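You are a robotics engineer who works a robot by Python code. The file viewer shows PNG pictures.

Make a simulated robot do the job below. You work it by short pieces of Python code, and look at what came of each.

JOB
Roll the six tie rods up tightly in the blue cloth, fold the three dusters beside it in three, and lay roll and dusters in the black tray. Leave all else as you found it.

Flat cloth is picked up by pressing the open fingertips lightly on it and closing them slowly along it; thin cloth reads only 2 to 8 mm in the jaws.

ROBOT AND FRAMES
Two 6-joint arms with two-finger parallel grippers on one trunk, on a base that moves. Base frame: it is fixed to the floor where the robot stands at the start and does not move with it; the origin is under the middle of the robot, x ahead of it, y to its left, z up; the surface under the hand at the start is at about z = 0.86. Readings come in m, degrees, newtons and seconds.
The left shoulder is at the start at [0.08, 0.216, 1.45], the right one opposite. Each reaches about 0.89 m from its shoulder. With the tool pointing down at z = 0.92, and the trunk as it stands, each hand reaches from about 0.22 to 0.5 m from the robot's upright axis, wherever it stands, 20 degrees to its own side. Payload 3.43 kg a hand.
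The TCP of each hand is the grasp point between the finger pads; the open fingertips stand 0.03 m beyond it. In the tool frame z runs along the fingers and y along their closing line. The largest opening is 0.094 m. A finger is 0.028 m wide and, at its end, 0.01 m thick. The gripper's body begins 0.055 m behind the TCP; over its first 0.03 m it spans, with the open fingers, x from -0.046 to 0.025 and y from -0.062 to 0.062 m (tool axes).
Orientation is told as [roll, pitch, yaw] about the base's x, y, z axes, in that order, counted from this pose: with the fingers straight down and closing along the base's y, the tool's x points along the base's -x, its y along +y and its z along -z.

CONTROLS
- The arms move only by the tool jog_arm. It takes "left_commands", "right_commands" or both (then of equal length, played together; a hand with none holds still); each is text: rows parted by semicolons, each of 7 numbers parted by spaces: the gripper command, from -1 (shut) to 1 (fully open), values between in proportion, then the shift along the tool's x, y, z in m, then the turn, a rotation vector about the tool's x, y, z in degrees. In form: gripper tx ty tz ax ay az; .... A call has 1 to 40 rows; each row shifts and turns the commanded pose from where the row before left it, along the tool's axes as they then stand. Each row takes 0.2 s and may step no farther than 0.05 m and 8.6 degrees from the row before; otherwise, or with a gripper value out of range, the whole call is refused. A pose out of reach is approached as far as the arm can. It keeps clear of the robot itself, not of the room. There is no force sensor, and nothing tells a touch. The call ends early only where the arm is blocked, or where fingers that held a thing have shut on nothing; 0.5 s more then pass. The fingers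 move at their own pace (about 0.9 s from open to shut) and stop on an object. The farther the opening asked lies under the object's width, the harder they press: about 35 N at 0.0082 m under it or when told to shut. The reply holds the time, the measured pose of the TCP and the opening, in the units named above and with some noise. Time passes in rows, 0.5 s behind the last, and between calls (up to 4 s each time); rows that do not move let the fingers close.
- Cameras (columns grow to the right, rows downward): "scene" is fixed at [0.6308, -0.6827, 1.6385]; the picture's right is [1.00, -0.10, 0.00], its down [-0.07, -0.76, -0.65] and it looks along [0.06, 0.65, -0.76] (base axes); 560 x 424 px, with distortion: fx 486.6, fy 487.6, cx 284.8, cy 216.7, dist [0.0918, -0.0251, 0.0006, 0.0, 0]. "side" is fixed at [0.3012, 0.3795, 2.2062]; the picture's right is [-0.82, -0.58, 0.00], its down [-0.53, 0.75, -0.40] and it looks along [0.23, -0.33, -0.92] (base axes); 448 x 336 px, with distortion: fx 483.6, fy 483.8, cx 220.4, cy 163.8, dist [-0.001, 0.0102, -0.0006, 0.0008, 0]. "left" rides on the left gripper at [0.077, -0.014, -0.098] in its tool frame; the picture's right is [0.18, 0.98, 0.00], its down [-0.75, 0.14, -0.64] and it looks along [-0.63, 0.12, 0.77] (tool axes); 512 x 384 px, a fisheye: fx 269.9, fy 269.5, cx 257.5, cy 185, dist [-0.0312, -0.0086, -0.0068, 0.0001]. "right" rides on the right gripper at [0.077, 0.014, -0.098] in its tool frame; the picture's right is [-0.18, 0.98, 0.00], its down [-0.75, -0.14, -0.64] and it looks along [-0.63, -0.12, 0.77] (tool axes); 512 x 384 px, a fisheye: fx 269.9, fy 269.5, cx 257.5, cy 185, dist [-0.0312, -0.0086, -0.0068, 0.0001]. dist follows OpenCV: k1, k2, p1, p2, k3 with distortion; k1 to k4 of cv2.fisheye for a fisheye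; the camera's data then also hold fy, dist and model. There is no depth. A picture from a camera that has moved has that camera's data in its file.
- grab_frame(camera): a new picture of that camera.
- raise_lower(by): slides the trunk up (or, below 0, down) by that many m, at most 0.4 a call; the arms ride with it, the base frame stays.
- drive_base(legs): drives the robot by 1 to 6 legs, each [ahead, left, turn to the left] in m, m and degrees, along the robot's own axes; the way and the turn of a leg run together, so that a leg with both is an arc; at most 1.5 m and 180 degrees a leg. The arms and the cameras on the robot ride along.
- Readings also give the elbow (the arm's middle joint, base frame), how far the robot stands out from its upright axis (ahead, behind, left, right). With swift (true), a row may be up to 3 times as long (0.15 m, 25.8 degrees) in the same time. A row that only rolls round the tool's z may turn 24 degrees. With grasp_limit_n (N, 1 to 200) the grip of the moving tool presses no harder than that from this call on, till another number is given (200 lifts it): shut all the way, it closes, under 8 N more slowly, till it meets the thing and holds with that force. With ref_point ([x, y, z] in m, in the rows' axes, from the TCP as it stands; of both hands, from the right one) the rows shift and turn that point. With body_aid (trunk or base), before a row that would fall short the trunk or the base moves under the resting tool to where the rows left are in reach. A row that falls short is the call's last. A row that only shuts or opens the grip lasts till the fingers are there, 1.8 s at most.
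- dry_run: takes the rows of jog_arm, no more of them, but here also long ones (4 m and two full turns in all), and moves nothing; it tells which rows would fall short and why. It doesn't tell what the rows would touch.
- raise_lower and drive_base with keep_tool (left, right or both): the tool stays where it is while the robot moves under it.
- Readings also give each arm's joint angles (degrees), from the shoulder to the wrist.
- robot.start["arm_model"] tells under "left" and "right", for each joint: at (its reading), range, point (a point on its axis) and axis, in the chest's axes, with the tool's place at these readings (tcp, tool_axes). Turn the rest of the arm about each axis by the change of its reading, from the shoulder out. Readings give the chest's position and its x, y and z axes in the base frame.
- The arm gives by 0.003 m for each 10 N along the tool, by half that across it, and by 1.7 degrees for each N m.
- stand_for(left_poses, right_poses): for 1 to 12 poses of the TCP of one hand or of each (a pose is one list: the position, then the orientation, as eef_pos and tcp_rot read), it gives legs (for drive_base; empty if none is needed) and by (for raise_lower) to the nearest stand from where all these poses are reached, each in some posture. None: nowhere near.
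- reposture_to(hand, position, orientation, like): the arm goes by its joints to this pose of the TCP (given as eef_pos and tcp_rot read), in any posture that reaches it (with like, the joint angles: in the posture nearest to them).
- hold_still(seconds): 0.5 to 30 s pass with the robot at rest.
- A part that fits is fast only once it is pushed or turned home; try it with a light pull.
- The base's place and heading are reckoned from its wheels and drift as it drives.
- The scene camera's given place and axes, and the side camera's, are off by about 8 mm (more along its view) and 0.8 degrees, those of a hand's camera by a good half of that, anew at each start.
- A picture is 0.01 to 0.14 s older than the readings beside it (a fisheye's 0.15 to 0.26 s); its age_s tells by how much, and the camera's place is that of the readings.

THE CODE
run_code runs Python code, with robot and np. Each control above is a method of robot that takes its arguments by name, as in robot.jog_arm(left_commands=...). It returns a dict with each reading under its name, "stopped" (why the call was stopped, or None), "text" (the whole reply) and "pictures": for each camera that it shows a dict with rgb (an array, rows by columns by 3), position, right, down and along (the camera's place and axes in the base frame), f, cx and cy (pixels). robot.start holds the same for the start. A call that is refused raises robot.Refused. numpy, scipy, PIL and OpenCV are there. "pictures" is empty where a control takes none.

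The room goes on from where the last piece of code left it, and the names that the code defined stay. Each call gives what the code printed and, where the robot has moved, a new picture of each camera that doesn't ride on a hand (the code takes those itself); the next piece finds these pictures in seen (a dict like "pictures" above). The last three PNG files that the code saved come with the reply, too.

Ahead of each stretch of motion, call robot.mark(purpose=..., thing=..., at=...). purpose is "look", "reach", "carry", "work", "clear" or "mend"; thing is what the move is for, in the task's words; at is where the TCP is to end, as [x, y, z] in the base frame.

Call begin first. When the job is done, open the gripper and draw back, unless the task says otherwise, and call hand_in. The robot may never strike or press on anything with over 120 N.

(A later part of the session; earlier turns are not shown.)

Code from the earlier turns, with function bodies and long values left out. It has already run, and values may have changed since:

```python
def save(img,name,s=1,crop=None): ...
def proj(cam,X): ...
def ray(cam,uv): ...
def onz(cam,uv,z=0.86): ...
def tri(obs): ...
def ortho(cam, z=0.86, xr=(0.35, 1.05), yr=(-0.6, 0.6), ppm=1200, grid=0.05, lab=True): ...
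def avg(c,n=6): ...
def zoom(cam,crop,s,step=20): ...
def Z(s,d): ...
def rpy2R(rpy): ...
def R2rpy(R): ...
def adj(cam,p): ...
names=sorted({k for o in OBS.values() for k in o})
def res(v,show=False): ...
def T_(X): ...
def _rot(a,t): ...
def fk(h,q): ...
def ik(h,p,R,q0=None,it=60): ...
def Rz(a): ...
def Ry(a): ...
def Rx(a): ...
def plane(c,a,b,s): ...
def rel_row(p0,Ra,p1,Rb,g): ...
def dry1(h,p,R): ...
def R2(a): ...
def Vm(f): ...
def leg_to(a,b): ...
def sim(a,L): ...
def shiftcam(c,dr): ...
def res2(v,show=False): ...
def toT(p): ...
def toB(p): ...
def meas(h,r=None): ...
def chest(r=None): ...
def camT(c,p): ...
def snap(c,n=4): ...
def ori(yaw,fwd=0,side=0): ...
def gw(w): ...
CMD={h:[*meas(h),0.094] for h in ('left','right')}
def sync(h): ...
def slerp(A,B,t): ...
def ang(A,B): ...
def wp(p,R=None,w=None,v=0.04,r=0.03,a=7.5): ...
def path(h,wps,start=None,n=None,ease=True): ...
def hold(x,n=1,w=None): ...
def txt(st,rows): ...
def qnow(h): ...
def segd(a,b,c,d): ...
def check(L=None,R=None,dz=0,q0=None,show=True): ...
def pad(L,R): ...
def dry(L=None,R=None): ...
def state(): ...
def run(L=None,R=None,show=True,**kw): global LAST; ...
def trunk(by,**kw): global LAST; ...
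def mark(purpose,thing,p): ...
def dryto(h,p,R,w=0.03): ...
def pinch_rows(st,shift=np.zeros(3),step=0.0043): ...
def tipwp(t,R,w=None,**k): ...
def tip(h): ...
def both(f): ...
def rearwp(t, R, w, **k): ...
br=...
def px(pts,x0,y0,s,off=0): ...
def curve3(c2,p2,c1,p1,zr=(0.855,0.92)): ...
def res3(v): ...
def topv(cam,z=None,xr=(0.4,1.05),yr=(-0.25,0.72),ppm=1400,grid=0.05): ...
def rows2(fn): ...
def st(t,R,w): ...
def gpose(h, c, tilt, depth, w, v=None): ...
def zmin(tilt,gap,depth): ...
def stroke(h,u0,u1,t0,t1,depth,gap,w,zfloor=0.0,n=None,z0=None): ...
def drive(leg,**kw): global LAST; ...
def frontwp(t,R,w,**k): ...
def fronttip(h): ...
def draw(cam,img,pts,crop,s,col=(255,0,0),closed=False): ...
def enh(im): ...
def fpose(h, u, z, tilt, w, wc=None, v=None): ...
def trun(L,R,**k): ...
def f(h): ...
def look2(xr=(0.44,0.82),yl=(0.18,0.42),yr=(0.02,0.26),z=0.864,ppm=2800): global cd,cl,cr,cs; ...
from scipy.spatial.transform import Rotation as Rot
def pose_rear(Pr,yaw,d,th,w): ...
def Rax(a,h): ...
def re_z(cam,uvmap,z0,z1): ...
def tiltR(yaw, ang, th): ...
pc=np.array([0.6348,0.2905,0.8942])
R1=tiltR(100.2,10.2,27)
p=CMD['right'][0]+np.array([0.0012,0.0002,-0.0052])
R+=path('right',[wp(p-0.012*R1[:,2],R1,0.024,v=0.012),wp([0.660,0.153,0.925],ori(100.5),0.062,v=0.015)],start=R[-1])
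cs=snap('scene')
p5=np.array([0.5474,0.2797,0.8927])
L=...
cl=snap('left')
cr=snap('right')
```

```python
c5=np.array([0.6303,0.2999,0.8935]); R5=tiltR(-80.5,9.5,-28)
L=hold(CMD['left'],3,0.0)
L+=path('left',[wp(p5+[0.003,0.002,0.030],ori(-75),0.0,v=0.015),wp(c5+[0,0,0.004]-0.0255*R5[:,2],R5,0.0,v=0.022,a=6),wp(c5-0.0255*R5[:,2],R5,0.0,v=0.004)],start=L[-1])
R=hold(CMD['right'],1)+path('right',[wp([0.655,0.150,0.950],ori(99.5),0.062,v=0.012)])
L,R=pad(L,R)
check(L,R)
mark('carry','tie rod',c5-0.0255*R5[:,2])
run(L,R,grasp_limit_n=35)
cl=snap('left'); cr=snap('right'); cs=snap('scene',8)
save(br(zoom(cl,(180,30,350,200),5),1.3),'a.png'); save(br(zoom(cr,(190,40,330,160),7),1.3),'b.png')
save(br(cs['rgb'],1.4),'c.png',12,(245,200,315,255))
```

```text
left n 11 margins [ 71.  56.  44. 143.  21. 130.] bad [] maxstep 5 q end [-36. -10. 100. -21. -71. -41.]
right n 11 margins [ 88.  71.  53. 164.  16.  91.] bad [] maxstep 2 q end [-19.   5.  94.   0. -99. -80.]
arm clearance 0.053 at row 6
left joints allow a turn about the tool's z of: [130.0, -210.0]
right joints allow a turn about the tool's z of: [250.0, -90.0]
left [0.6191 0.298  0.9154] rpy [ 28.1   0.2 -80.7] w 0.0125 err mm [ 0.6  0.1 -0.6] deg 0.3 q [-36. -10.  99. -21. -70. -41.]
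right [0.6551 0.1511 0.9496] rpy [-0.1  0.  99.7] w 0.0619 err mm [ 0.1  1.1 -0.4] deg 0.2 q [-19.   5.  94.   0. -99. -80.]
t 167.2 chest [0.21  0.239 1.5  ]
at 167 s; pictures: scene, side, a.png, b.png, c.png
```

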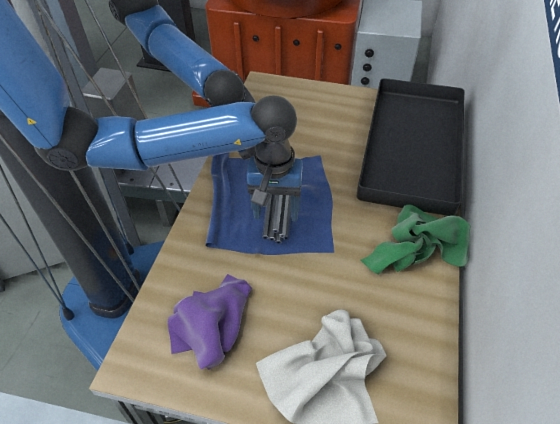

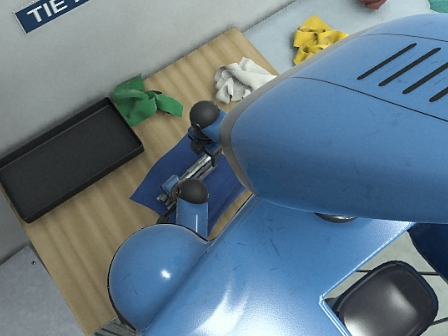

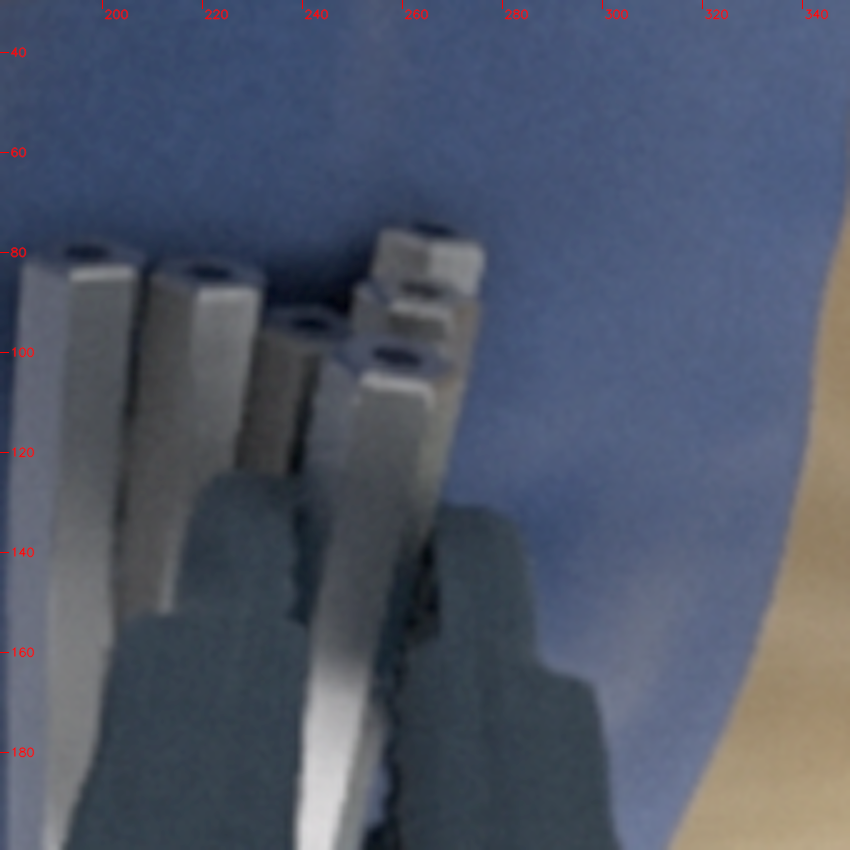

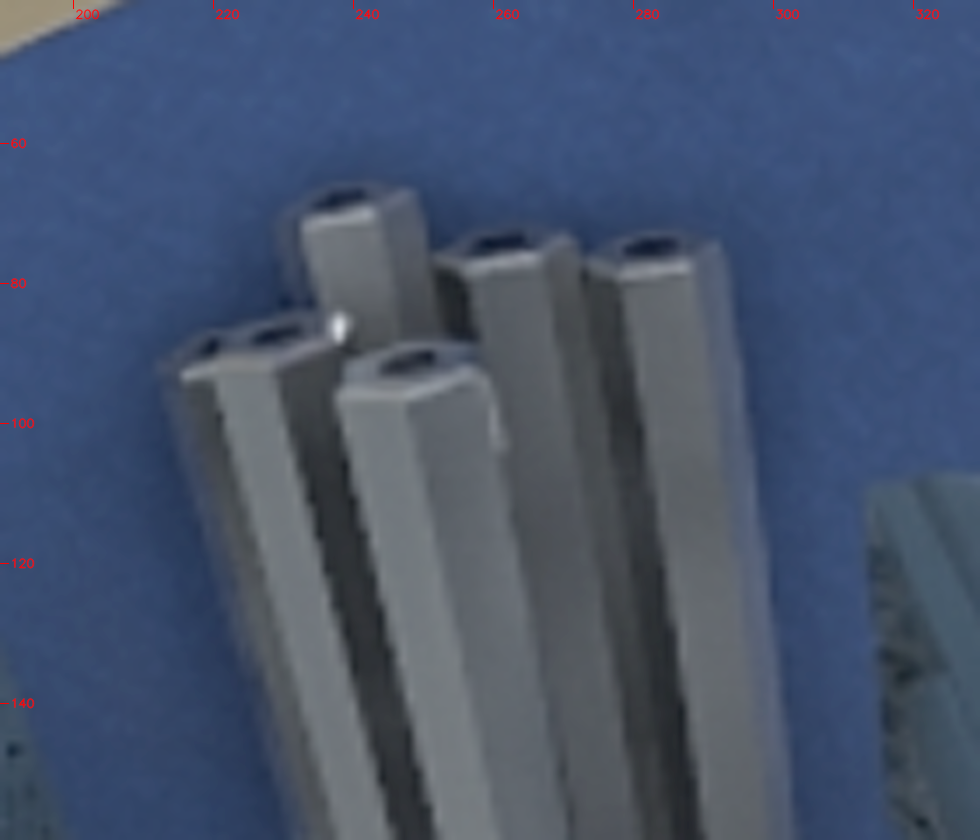

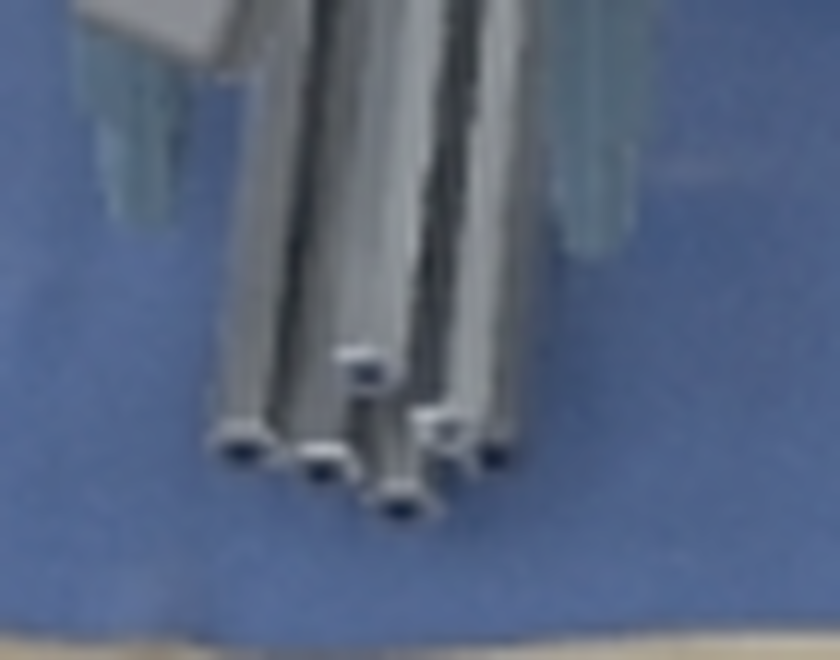

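```python
for k,b,z in (('4',(282.5,74.8),0.867),('6',(261.5,74.4),0.867),('3',(239,68),0.867),('2',(219,89),0.867),('1',(228.5,87.3),0.878),('5',(248,91.2),0.893),('5',(248,91.2),0.890)):
    print('R',k,np.round(onz(cr,b,z),4))
for k,b,z in (('4',(196.5,80),0.867),('6',(221.3,84.3),0.867),('3',(241,94.5),0.867),('2',(266,75.8),0.867),('1',(263.5,87.5),0.878),('5',(258.7,101),0.893)):
    print('L',k,np.round(onz(cl,b,z),4))
print(tri([(cs,(245+366/12,200+371/12)),(cr,(248,91.2))]), tri([(cs,(245+321/12,200+468/12)),(cr,(261.5,74.4))]))
```

```text
R 4 [0.6376 0.132  0.867 ]
R 6 [0.6514 0.1317 0.867 ]
R 3 [0.666  0.1268 0.867 ]
R 2 [0.6801 0.1413 0.867 ]
R 1 [0.6724 0.1366 0.878 ]
R 5 [0.6597 0.1343 0.893 ]
R 5 [0.6598 0.1354 0.89  ]
L 4 [0.6017 0.3285 0.867 ]
L 6 [0.6165 0.3277 0.867 ]
L 3 [0.6305 0.3231 0.867 ]
L 2 [0.6425 0.3371 0.867 ]
L 1 [0.636  0.3329 0.878 ]
L 5 [0.6254 0.3301 0.893 ]
(array([0.65849825, 0.13462978, 0.88955715]), [0.001601500630894278, 0.0016015006308944411]) (array([0.65029976, 0.13249815, 0.86265964]), [0.0011429956044872092, 0.0011429956044872898])
at 167 s; pictures: none, as the robot has not moved
```

```python
p=CMD['left'][0]+np.array([-0.0024,-0.0004,-0.0048]); R5=tiltR(-80.3,9.7,-28)
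L=[[p+[0,0,0.002],R5,0.0],[p,R5,0.0],[p,R5,0.0],[p,R5,0.021],[p,R5,0.021]]
L+=path('left',[wp(p-0.014*R5[:,2],R5,0.022,v=0.012),wp([0.615,0.345,0.945],ori(-80),0.03,v=0.03)],start=L[-1])
check(L,None)
run(L,None,grasp_limit_n=35)
cl=snap('left'); cr=snap('right'); cs=snap('scene',8)
save(br(zoom(cl,(180,80,350,250),5),1.3),'a.png'); save(br(zoom(cr,(190,40,330,160),7),1.3),'b.png')
save(br(cs['rgb'],1.4),'c.png',12,(245,200,315,255))
```

```text
left n 11 margins [ 70.  56.  43. 143.  16. 111.] bad [] maxstep 7 q end [-19.  -2. 101.  -0. -99. -61.]
right n 11 margins [ 88.  71.  53. 164.  16.  92.] bad [] maxstep 0 q end [-19.   5.  94.   0. -99. -80.]
arm clearance 0.055 at row 5
left joints allow a turn about the tool's z of: [110.0, -230.0]
left [0.6156 0.3454 0.9447] rpy [  0.1  -0.2 -79.8] w 0.0296 err mm [ 0.6  0.4 -0.3] deg 0.3 q [-18.  -2. 101.   0. -99. -61.]
right [0.6552 0.1512 0.9495] rpy [-0.1  0.  99.7] w 0.0619 err mm [ 0.2  1.2 -0.5] deg 0.2 q [-19.   5.  94.   0. -99. -80.]
t 170.4 chest [0.21  0.239 1.5  ]
at 170 s; pictures: scene, side, a.png, b.png, c.png
```

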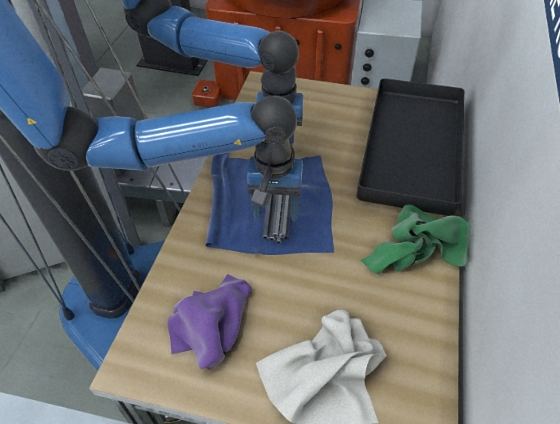

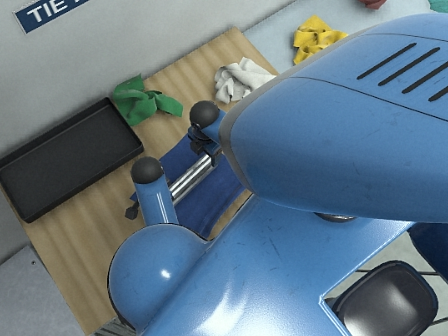

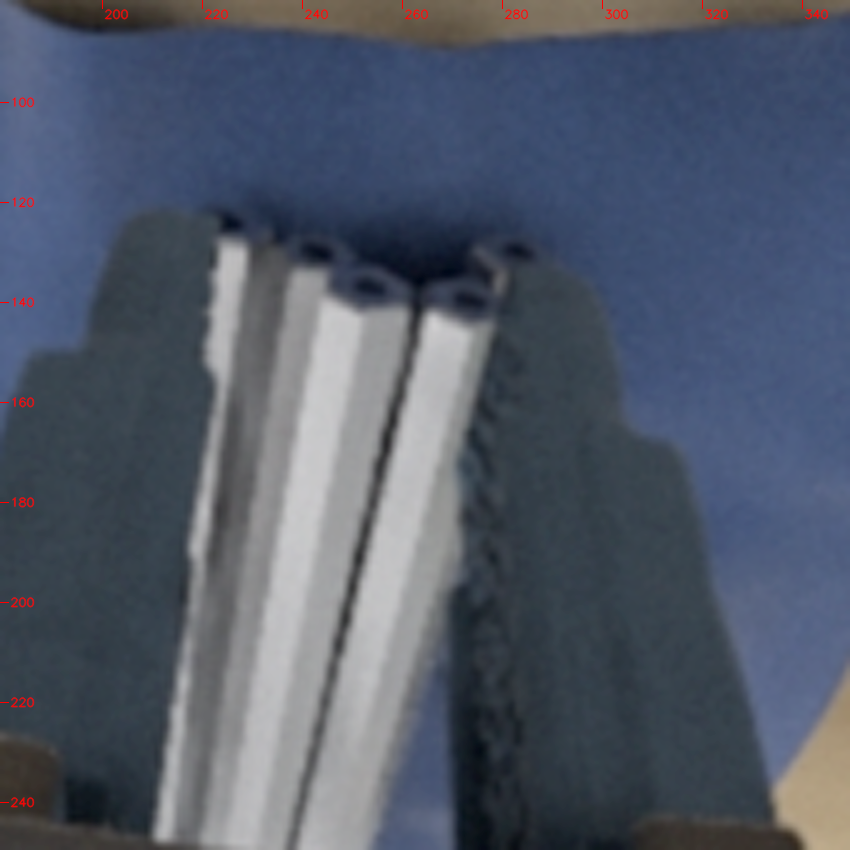

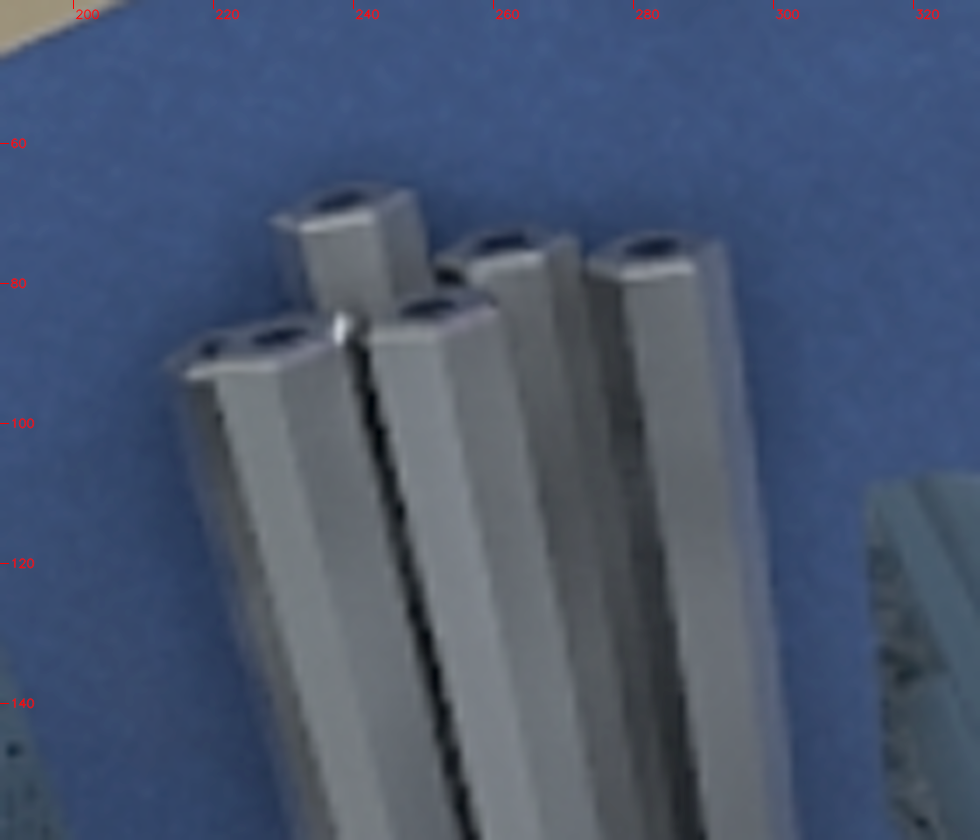

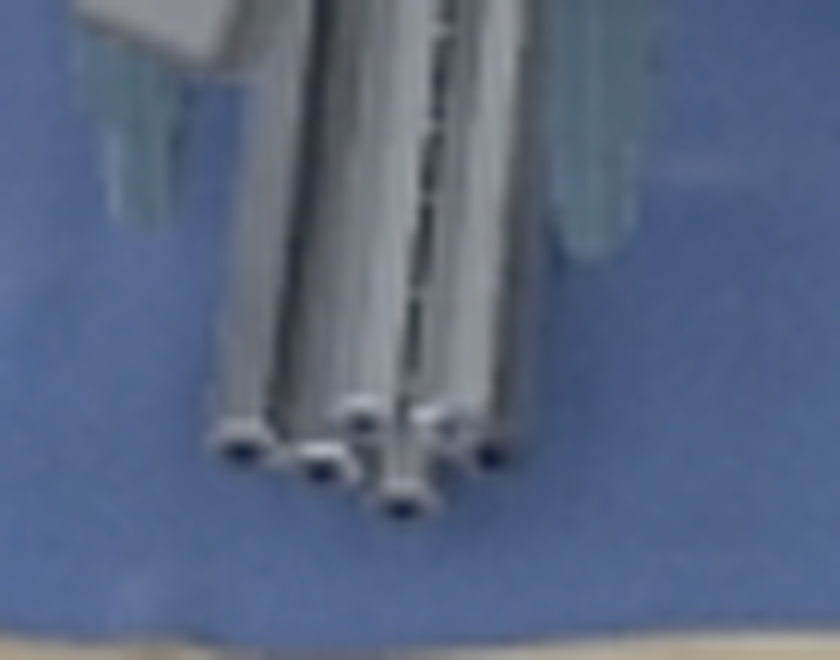

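```python
ang=10.2
fa=np.array([np.cos(np.radians(ang)),np.sin(np.radians(ang)),0]); aa=np.array([-fa[1],fa[0],0])
c4=np.array([0.6197,0.230,0.0])
def rp(w,z,back=0.0): return c4+fa*(0.004-back+w/2)+[0,0,z]
R=path('right',[wp(rp(0.056,0.925),ori(90+ang),0.056,v=0.03),wp(rp(0.056,0.908),ori(90+ang),0.056,v=0.015),wp(rp(0.056,0.9016),ori(90+ang),0.056,v=0.006)])
for s in (0.006,0.012,0.018,0.024,0.024):
    R.append([rp(0.056+s,0.9016,s),ori(90+ang),0.056+s])
c4b=c4-fa*0.024
R+=path('right',[wp(rp(0.080,0.923,0.024),ori(90+ang),0.080,v=0.02),wp(c4b+[0,0,0.925],ori(90+ang),0.021,v=0.016)],start=R[-1])
L=path('left',[wp([0.66,0.385,0.945],ori(-75),0.034,v=0.025)])
L,R=pad(L,R)
check(L,R)
mark('work','tie rod',rp(0.08,0.9016,0.024))
run(L,R,grasp_limit_n=35)
cl=snap('left'); cr=snap('right'); cs=snap('scene',8)
save(br(topv(cl,0.873,(0.54,0.74),(0.24,0.42),4500,0.01),1.3),'a.png'); save(br(topv(cr,0.873,(0.54,0.70),(0.14,0.34),4800,0.01),1.3),'b.png')
save(br(cs['rgb'],1.4),'c.png',8,(225,170,335,260))
```

```text
Traceback (most recent call last):
  File "code92", line 5, in <module>
    R=path('right',[wp(rp(0.056,0.925),ori(90+ang),0.056,v=0.03),wp(rp(0.056,0.908),ori(90+ang),0.056,v=0.015),wp(rp(0.056,0.9016),ori(90+ang),0.056,v=0.006)])
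  File "code13", line 49, in path
    c=np.r_[0,np.cumsum([max(np.linalg.norm(b[0]-a[0])/b[3],ang(a[1],b[1])/b[4],abs(b[2]-a[2])/0.03,1e-9) for a,b in zip(D,D[1:])])]
                                                            ~~~^^^^^^^^^^^
TypeError: 'float' object is not callable
at 170 s; pictures: none, as the robot has not moved
```

```python
def ang(A,B): return np.degrees(np.linalg.norm(Rot.from_matrix(A.T@B).as_rotvec()))
import types
used=set()
for k_,v_ in list(globals().items()):
    if isinstance(v_,types.FunctionType):
        def names(co):
            s_=set(co.co_names)
            for c_ in co.co_consts:
                if isinstance(c_,types.CodeType): s_|=names(c_)
            return s_
        used|={n_ for n_ in names(v_.__code__) if n_ in globals()}
print(sorted(used))
AG=10.2
R=path('right',[wp(rp(0.056,0.925),ori(90+AG),0.056,v=0.03),wp(rp(0.056,0.908),ori(90+AG),0.056,v=0.015),wp(rp(0.056,0.9016),ori(90+AG),0.056,v=0.006)])
for s in (0.006,0.012,0.018,0.024,0.024):
    R.append([rp(0.056+s,0.9016,s),ori(90+AG),0.056+s])
c4b=c4-fa*0.024
R+=path('right',[wp(rp(0.080,0.923,0.024),ori(90+AG),0.080,v=0.02),wp(c4b+[0,0,0.925],ori(90+AG),0.021,v=0.016)],start=R[-1])
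L=path('left',[wp([0.66,0.385,0.945],ori(-75),0.034,v=0.025)])
L,R=pad(L,R)
check(L,R)
mark('work','tie rod',rp(0.08,0.9016,0.024))
run(L,R,grasp_limit_n=35)
cl=snap('left'); cr=snap('right'); cs=snap('scene',8)
save(br(topv(cl,0.873,(0.54,0.74),(0.24,0.42),4500,0.01),1.3),'a.png'); save(br(topv(cr,0.873,(0.54,0.70),(0.14,0.34),4800,0.01),1.3),'b.png')
save(br(cs['rgb'],1.4),'c.png',8,(225,170,335,260))
```

```text
['C0', 'CAL', 'CMD', 'Image', 'JI', 'LAST', 'MD', 'O', 'O1', 'OBS', 'P0', 'P1', 'R0', 'R2', 'R2rpy', 'RT', 'Rot', 'Rx', 'Ry', 'Rz', 'TIPS', 'VC', 'VH', 'Vm', 'W', 'YR', 'ZT', '_rot', 'adj', 'ang', 'avg', 'br', 'c4', 'camT', 'cams', 'cd', 'chest', 'cl', 'cr', 'cs', 'cv2', 'dz', 'fa', 'fk', 'gpose', 'gw', 'hold', 'ik', 'legs_', 'mark', 'meas', 'names', 'np', 'onz', 'ori', 'ortho', 'pad', 'path', 'proj', 'qnow', 'ray', 'rel_row', 'res', 'res2', 'robot', 'rpy2R', 'run', 's3', 'save', 'segd', 'shiftcam', 'slerp', 'snap', 'state', 'sync', 'sz', 'tipwp', 'toB', 'toT', 'topv', 'txt', 'wp', 'x', 'zmin', 'zoom']
left n 16 margins [ 90.  65.  47. 164.  16. 108.] bad [] maxstep 3 q end [-11.   3.  95.  -0. -98. -64.]
right n 16 margins [ 74.  68.  54. 164.  17.  94.] bad [] maxstep 4 q end [-33.   2.  93.   0. -95. -67.]
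arm clearance 0.045 at row 12
left joints allow a turn about the tool's z of: [100.0, -230.0]
right joints allow a turn about the tool's z of: [230.0, -100.0]
left [0.6604 0.3855 0.9446] rpy [ -0.2  -0.2 -75.3] w 0.0334 err mm [ 0.4  0.5 -0.4] deg 0.4 q [-10.   3.  95.   0. -98. -65.]
right [0.5959 0.227  0.9246] rpy [0.000e+00 1.000e-01 1.001e+02] w 0.0213 err mm [-0.1  1.3 -0.4] deg 0.2 q [-34.   2.  93.  -0. -95. -66.]
t 173.9 chest [0.209 0.239 1.5  ]
at 174 s; pictures: scene, side, a.png, b.png, c.png
```

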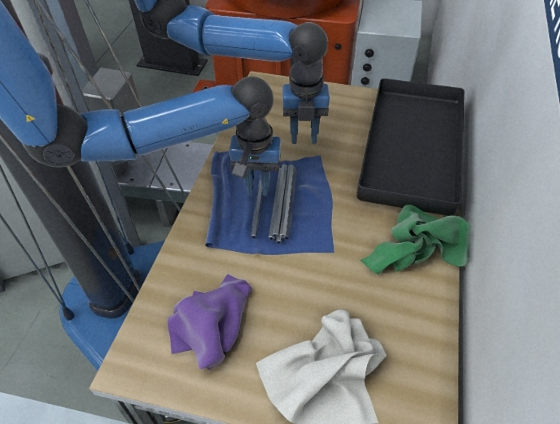

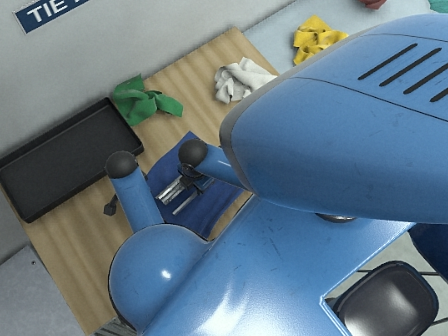

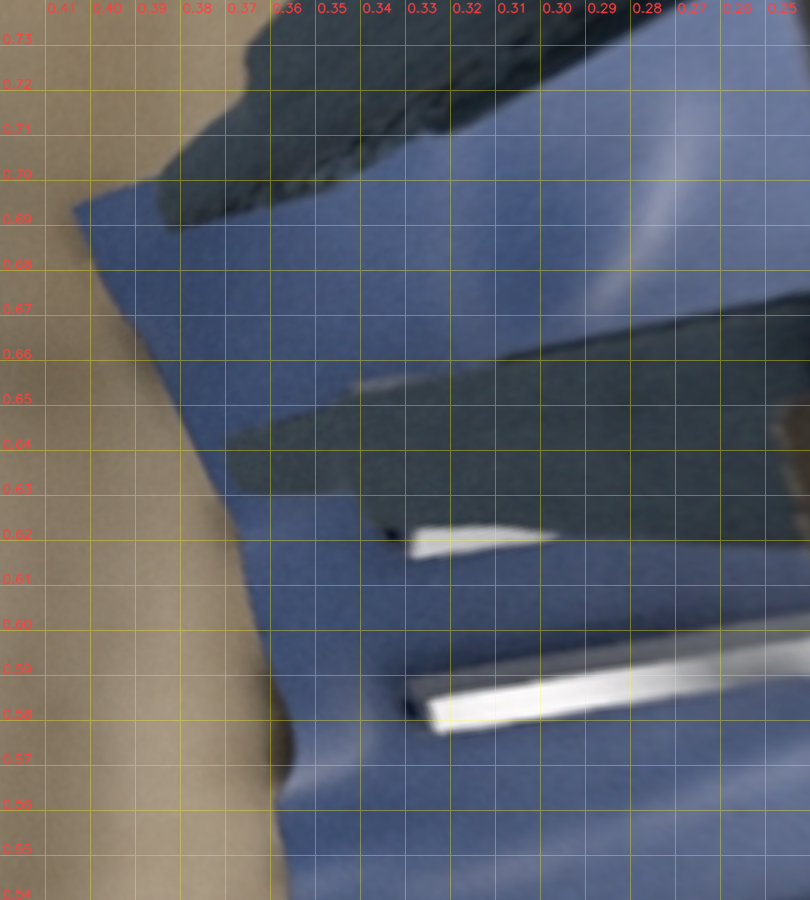

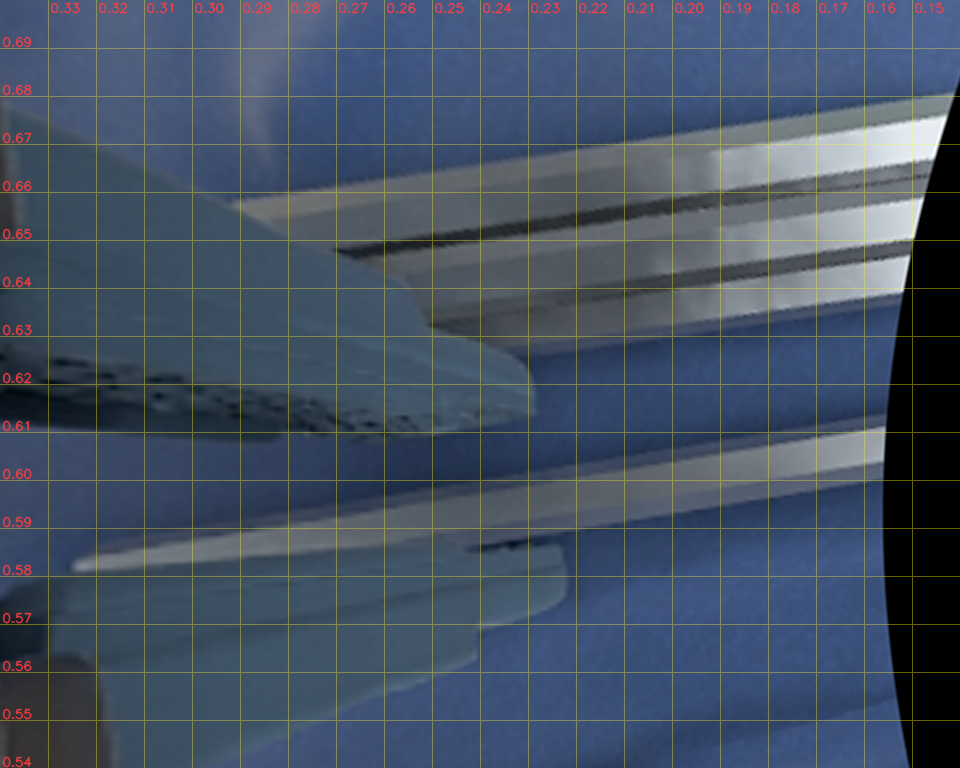

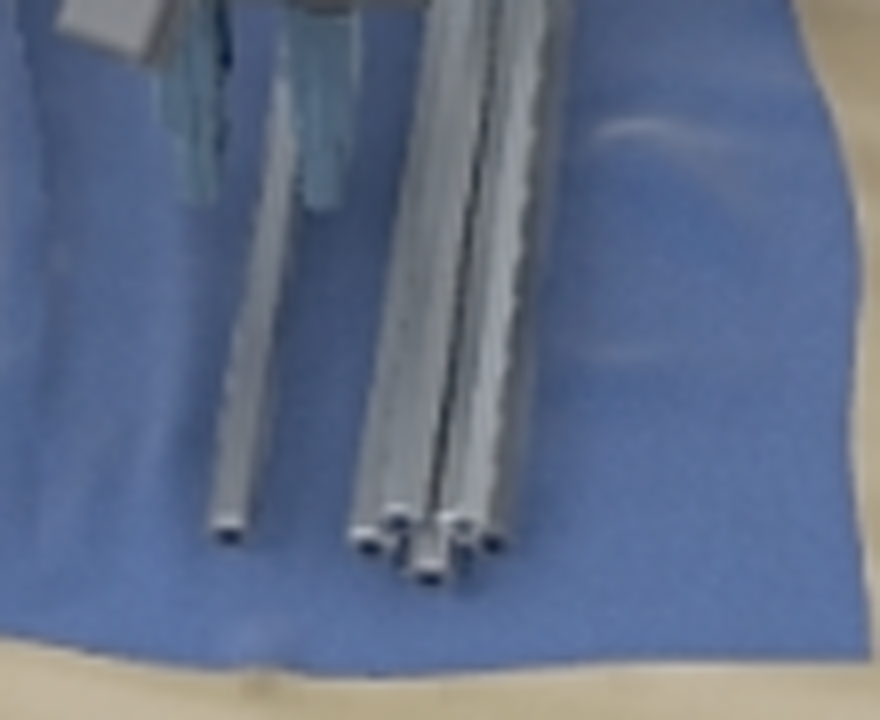

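```python
p4=np.array([0.5963,0.226,0.8937])
R=path('right',[wp(p4+[0,0,0.014],ori(98.7),0.021,v=0.018),wp(p4,ori(98.7),0.021,v=0.008)])
R+=hold(R[-1],3,0.0)
pt=np.array([0.6485,0.2305,0.9160])
R+=path('right',[wp(p4+[0.006,0.001,0.032],ori(98.5),0.0,v=0.02),wp(pt+[-0.004,0,0.014],ori(98.1),0.0,v=0.025),wp(pt+[0,0,0.007],ori(98.1),0.0,v=0.008)],start=R[-1])
check(None,R)
mark('carry','tie rod',pt)
run(None,R,grasp_limit_n=30)
cl=snap('left'); cr=snap('right'); cs=snap('scene',8); cd=snap('side',6)
save(br(zoom(cl,(150,100,330,250),5),1.3),'a.png'); save(br(topv(cr,0.885,(0.60,0.70),(0.14,0.34),5000,0.01),1.3),'b.png')
save(br(cs['rgb'],1.4),'c.png',8,(235,155,335,250))
```

```text
left n 12 margins [ 96.  69.  52. 164.  17. 108.] bad [] maxstep 0 q end [-11.   3.  95.   0. -98. -64.]
right n 12 margins [ 74.  68.  55. 164.  20. 104.] bad [] maxstep 4 q end [-30.   9.  84.   0. -93. -68.]
arm clearance 0.047 at row 9
right joints allow a turn about the tool's z of: [240.0, -100.0]
left [0.6601 0.3855 0.9447] rpy [ -0.2  -0.2 -75.3] w 0.0334 err mm [ 0.1  0.5 -0.3] deg 0.4 q [-10.   3.  95.   0. -98. -65.]
right [0.6474 0.2311 0.9228] rpy [ 0.2  0.1 98.3] w 0.0125 err mm [-1.1  0.6 -0.2] deg 0.3 q [-30.   9.  84.   0. -93. -68.]
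t 177.5 chest [0.209 0.238 1.5  ]
at 177 s; pictures: scene, side, a.png, b.png, c.png
```

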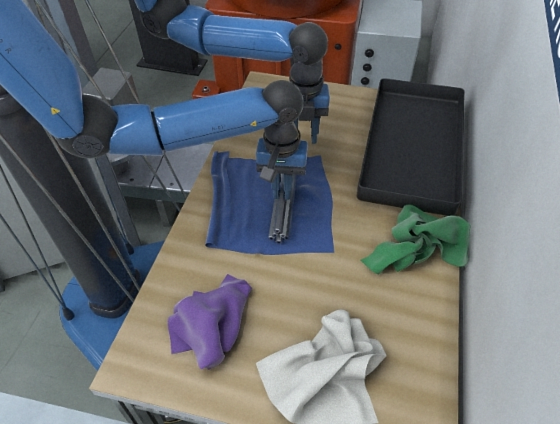

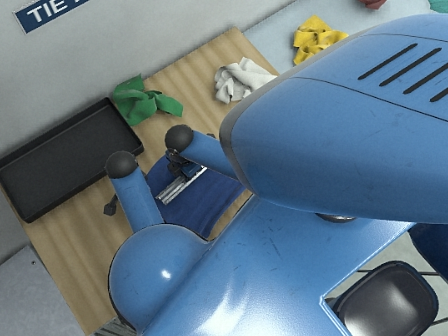

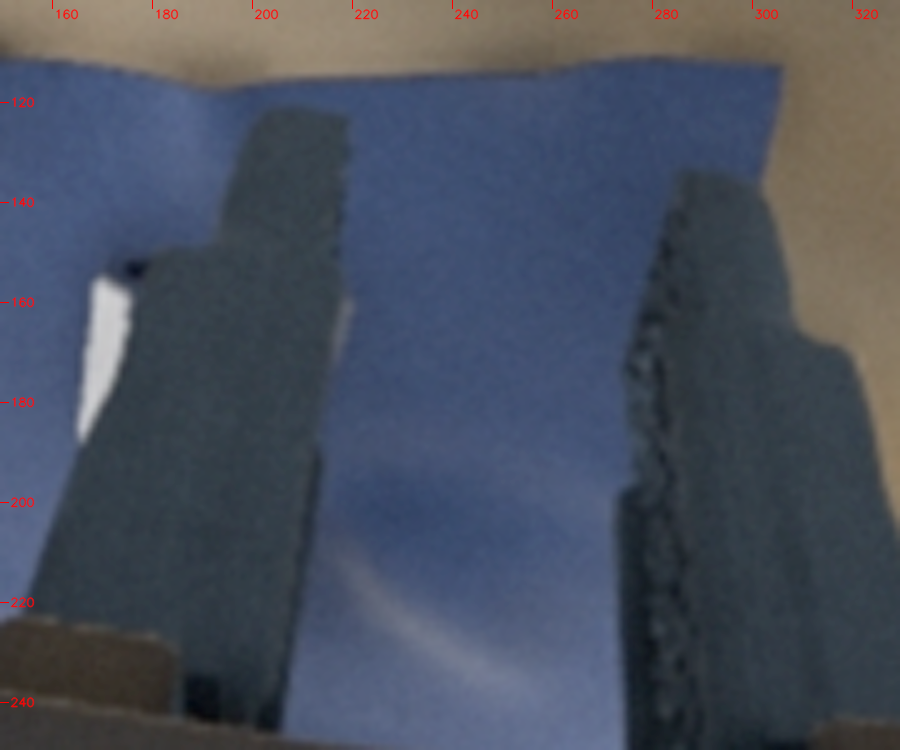

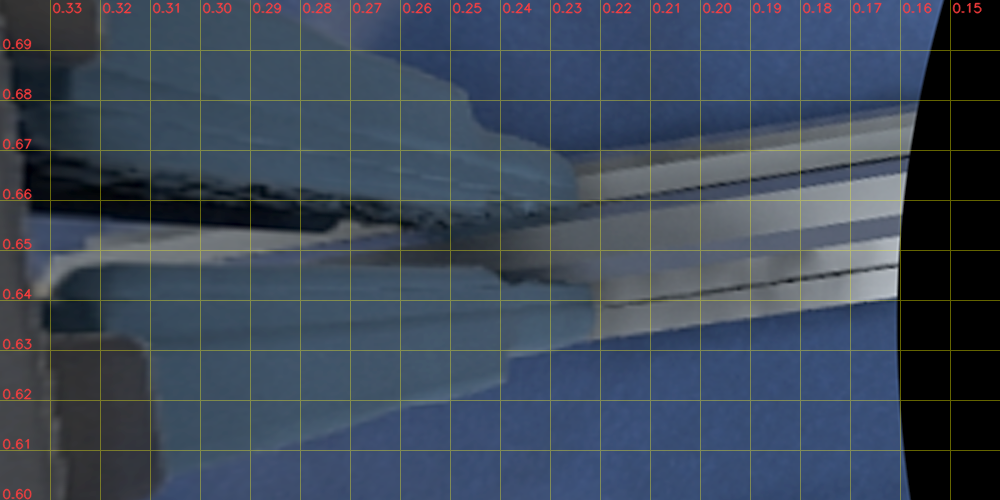

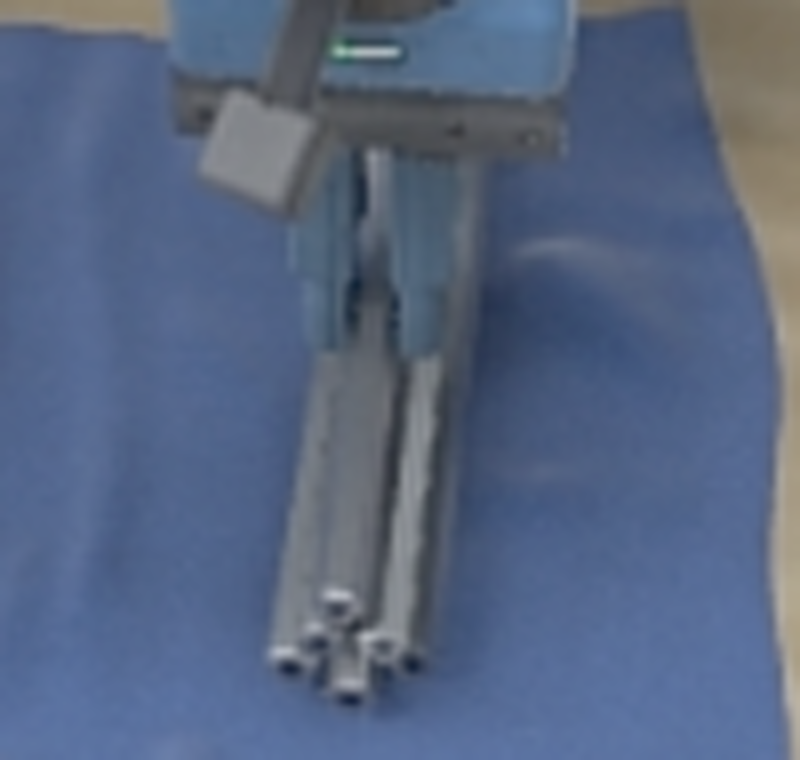

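```python
pt=np.array([0.6505,0.2308,0.9165])
R=[[pt+[0,0,0.004],ori(98.1),0.0],[pt+[0,0,0.001],ori(98.1),0.0],[pt,ori(98.1),0.0]]
run(None,R)
print(meas('right')[0]-pt)
```

```text
right joints allow a turn about the tool's z of: [240.0, -100.0]
left [0.6607 0.3857 0.9444] rpy [ -0.3  -0.2 -75.3] w 0.0334 err mm [ 0.7  0.7 -0.6] deg 0.5 q [-10.   3.  95.   0. -98. -65.]
right [0.6505 0.2316 0.9154] rpy [ 0.2  0.1 98.3] w 0.0125 err mm [ 0.   0.8 -1.1] deg 0.3 q [-30.  10.  82.   0. -92. -68.]
t 178.4 chest [0.21  0.239 1.5  ]
[ 2.04024924e-05  8.13385986e-04 -1.10000000e-03]
at 178 s; pictures: scene, side
```

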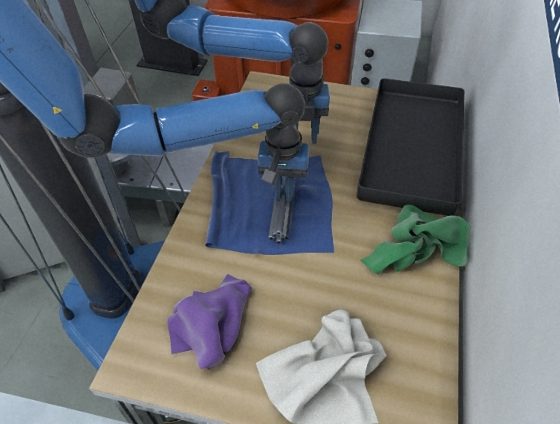

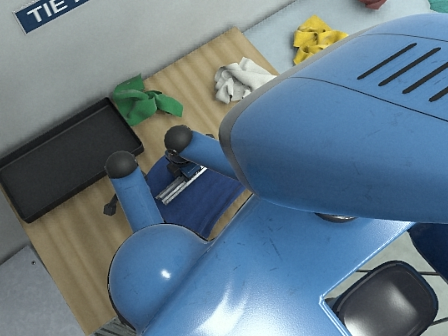

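```python
R=hold(CMD['right'],2,0.020)
R+=path('right',[wp(pt+[0,0,0.02],ori(98.1),0.022,v=0.012),wp([0.745,0.160,0.925],ori(102),0.034,v=0.035)],start=R[-1])
L=hold(CMD['left'],4)+path('left',[wp([0.700,0.345,0.925],ori(-70),0.034,v=0.02)])
L,R=pad(L,R)
check(L,R)
mark('reach','blue cloth far edge',[0.745,0.160,0.888])
run(L,R,grasp_limit_n=30)
cl=snap('left'); cr=snap('right'); cs=snap('scene',8); cd=snap('side',6)
save(br(topv(cl,0.861,(0.60,0.78),(0.26,0.42),5000,0.01),1.3),'a.png'); save(br(topv(cr,0.861,(0.62,0.80),(0.09,0.25),5000,0.01),1.3),'b.png')
save(br(cs['rgb'],1.4),'c.png',8,(235,155,345,260))
```

```text
left n 8 margins [ 92.  69.  52. 164.  17. 108.] bad [] maxstep 5 q end [-15.  11.  82.  -0. -93. -55.]
right n 8 margins [ 77.  76.  62. 164.  20.  87.] bad [] maxstep 5 q end [-17.  20.  69.   0. -89. -85.]
arm clearance 0.050 at row 2
left joints allow a turn about the tool's z of: [110.0, -220.0]
right joints allow a turn about the tool's z of: [250.0, -80.0]
left [0.7007 0.3452 0.9249] rpy [ -0.2   0.1 -69.8] w 0.0334 err mm [ 0.7  0.2 -0.1] deg 0.3 q [-15.  11.  82.   0. -93. -55.]
right [0.7452 0.1607 0.9244] rpy [-1.00e-01  1.00e-01  1.02e+02] w 0.0327 err mm [ 0.2  0.7 -0.6] deg 0.1 q [-17.  20.  69.  -0. -89. -85.]
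t 180.9 chest [0.21  0.239 1.5  ]
at 181 s; pictures: scene, side, a.png, b.png, c.png
```

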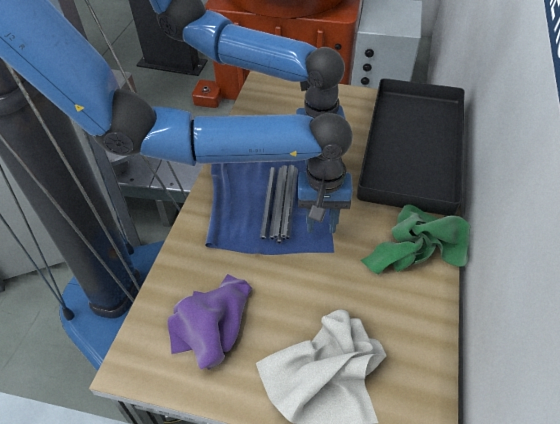

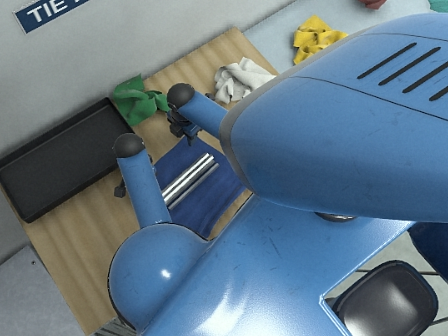

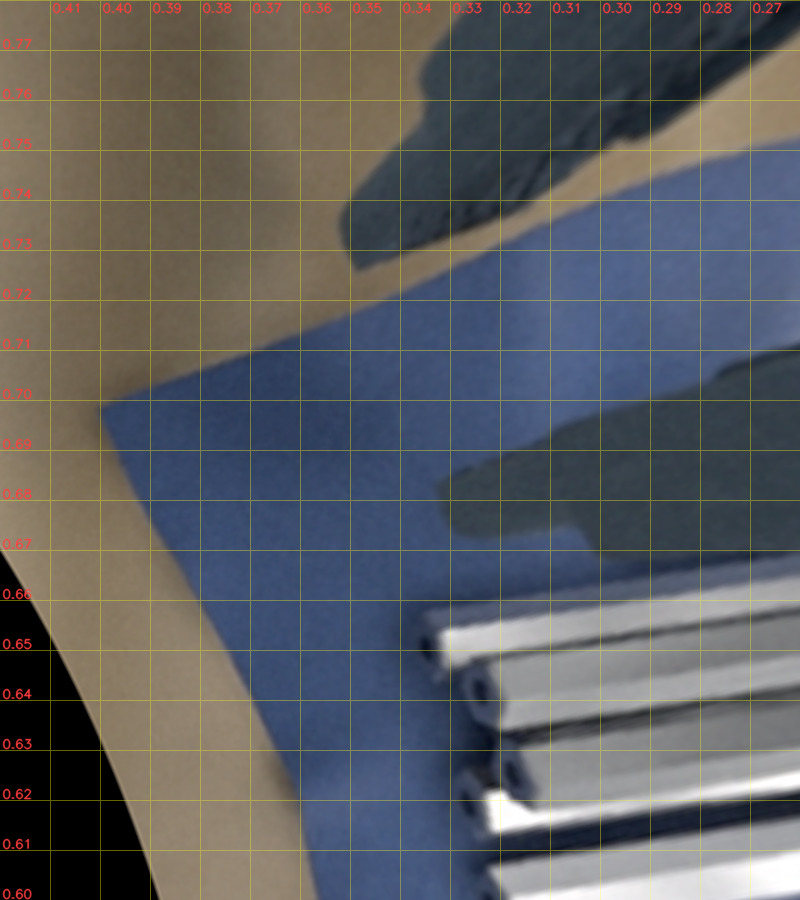

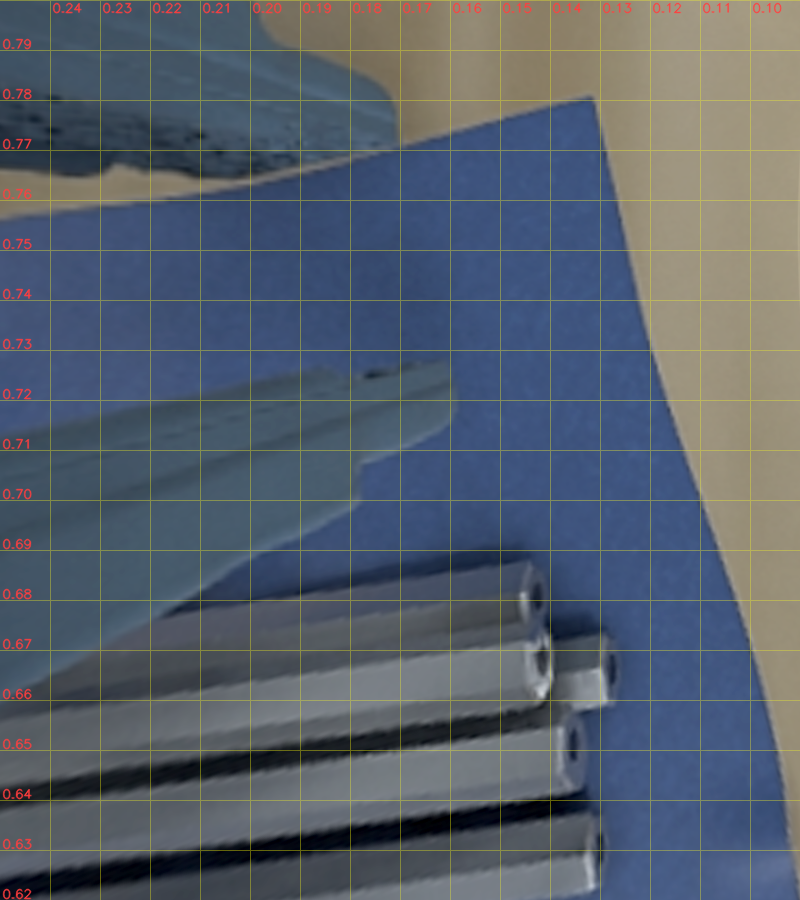

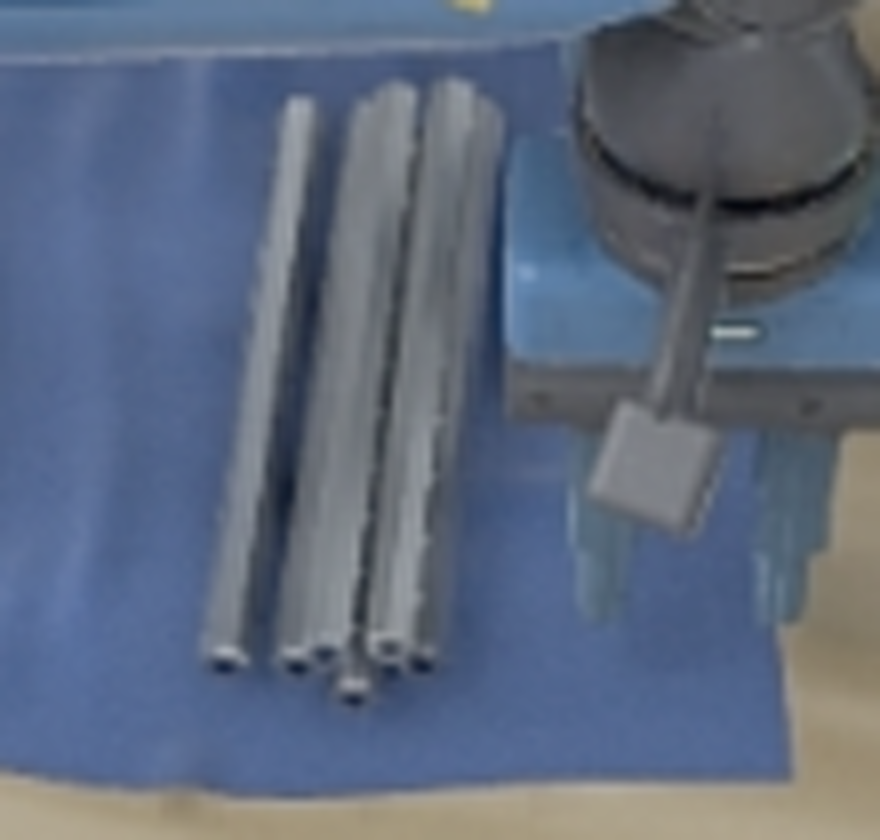

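```python
def dirv(a_): return np.array([np.cos(np.radians(a_)),np.sin(np.radians(a_)),0])
def pinch(c,Rm,shift,w0=0.034,step=0.0043):
    n_=int(np.ceil(w0/step)); out=[]
    for i in range(1,n_+1):
        out.append([np.array(c)+np.array(shift)*i/n_,Rm,max(w0*(1-i/n_),0.0)])
    return out+hold(out[-1],1)
ZP=0.8884
qL=np.array([0.702,0.3375,ZP]); qR=np.array([0.7526,0.160,ZP])
L=path('left',[wp(qL+[0,0,0.012],ori(-69),0.034,v=0.02),wp(qL,ori(-69),0.034,v=0.007)],n=4)
R=path('right',[wp(qR+[0,0,0.012],ori(104),0.034,v=0.02),wp(qR,ori(104),0.034,v=0.007)],n=4)
L+=hold(L[-1],1)+pinch(qL,ori(-69),-dirv(21)*0.015); R+=hold(R[-1],1)+pinch(qR,ori(104),-dirv(14)*0.016)
check(L,R)
mark('reach','blue cloth far edge',qR)
trun(L,R,grasp_limit_n=20)
cl=snap('left'); cr=snap('right'); cs=snap('scene',6)
save(br(cl['rgb'],1.3),'a.png',2); save(br(cr['rgb'],1.3),'b.png',2)
save(br(cs['rgb'],1.4),'c.png',8,(235,155,345,260))
```

```text
left n 14 margins [ 90.  77.  67. 164.  24. 118.] bad [] maxstep 4 q end [-17.  11.  76.  -0. -86. -52.]
right n 14 margins [ 90.  86.  56. 164.  28.  84.] bad [] maxstep 5 q end [-16.  20.  63.   0. -83. -87.]
arm clearance 0.079 at row 12
left joints allow a turn about the tool's z of: [120.0, -220.0]
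right joints allow a turn about the tool's z of: [260.0, -80.0]
left [0.6896 0.3323 0.8911] rpy [  0.1  -0.2 -69.2] w 0.0019 err mm [1.6 0.2 2.7] deg 0.3 q [-17.  11.  76.   0. -87. -52.]
right [0.7381 0.158  0.891 ] rpy [-4.00e-01  1.00e-01  1.04e+02] w 0.0019 err mm [1.  1.9 2.6] deg 0.4 q [-17.  20.  63.  -0. -83. -87.]
t 184.5 chest [0.208 0.239 1.5  ]
at 185 s; pictures: scene, side, a.png, b.png, c.png
```

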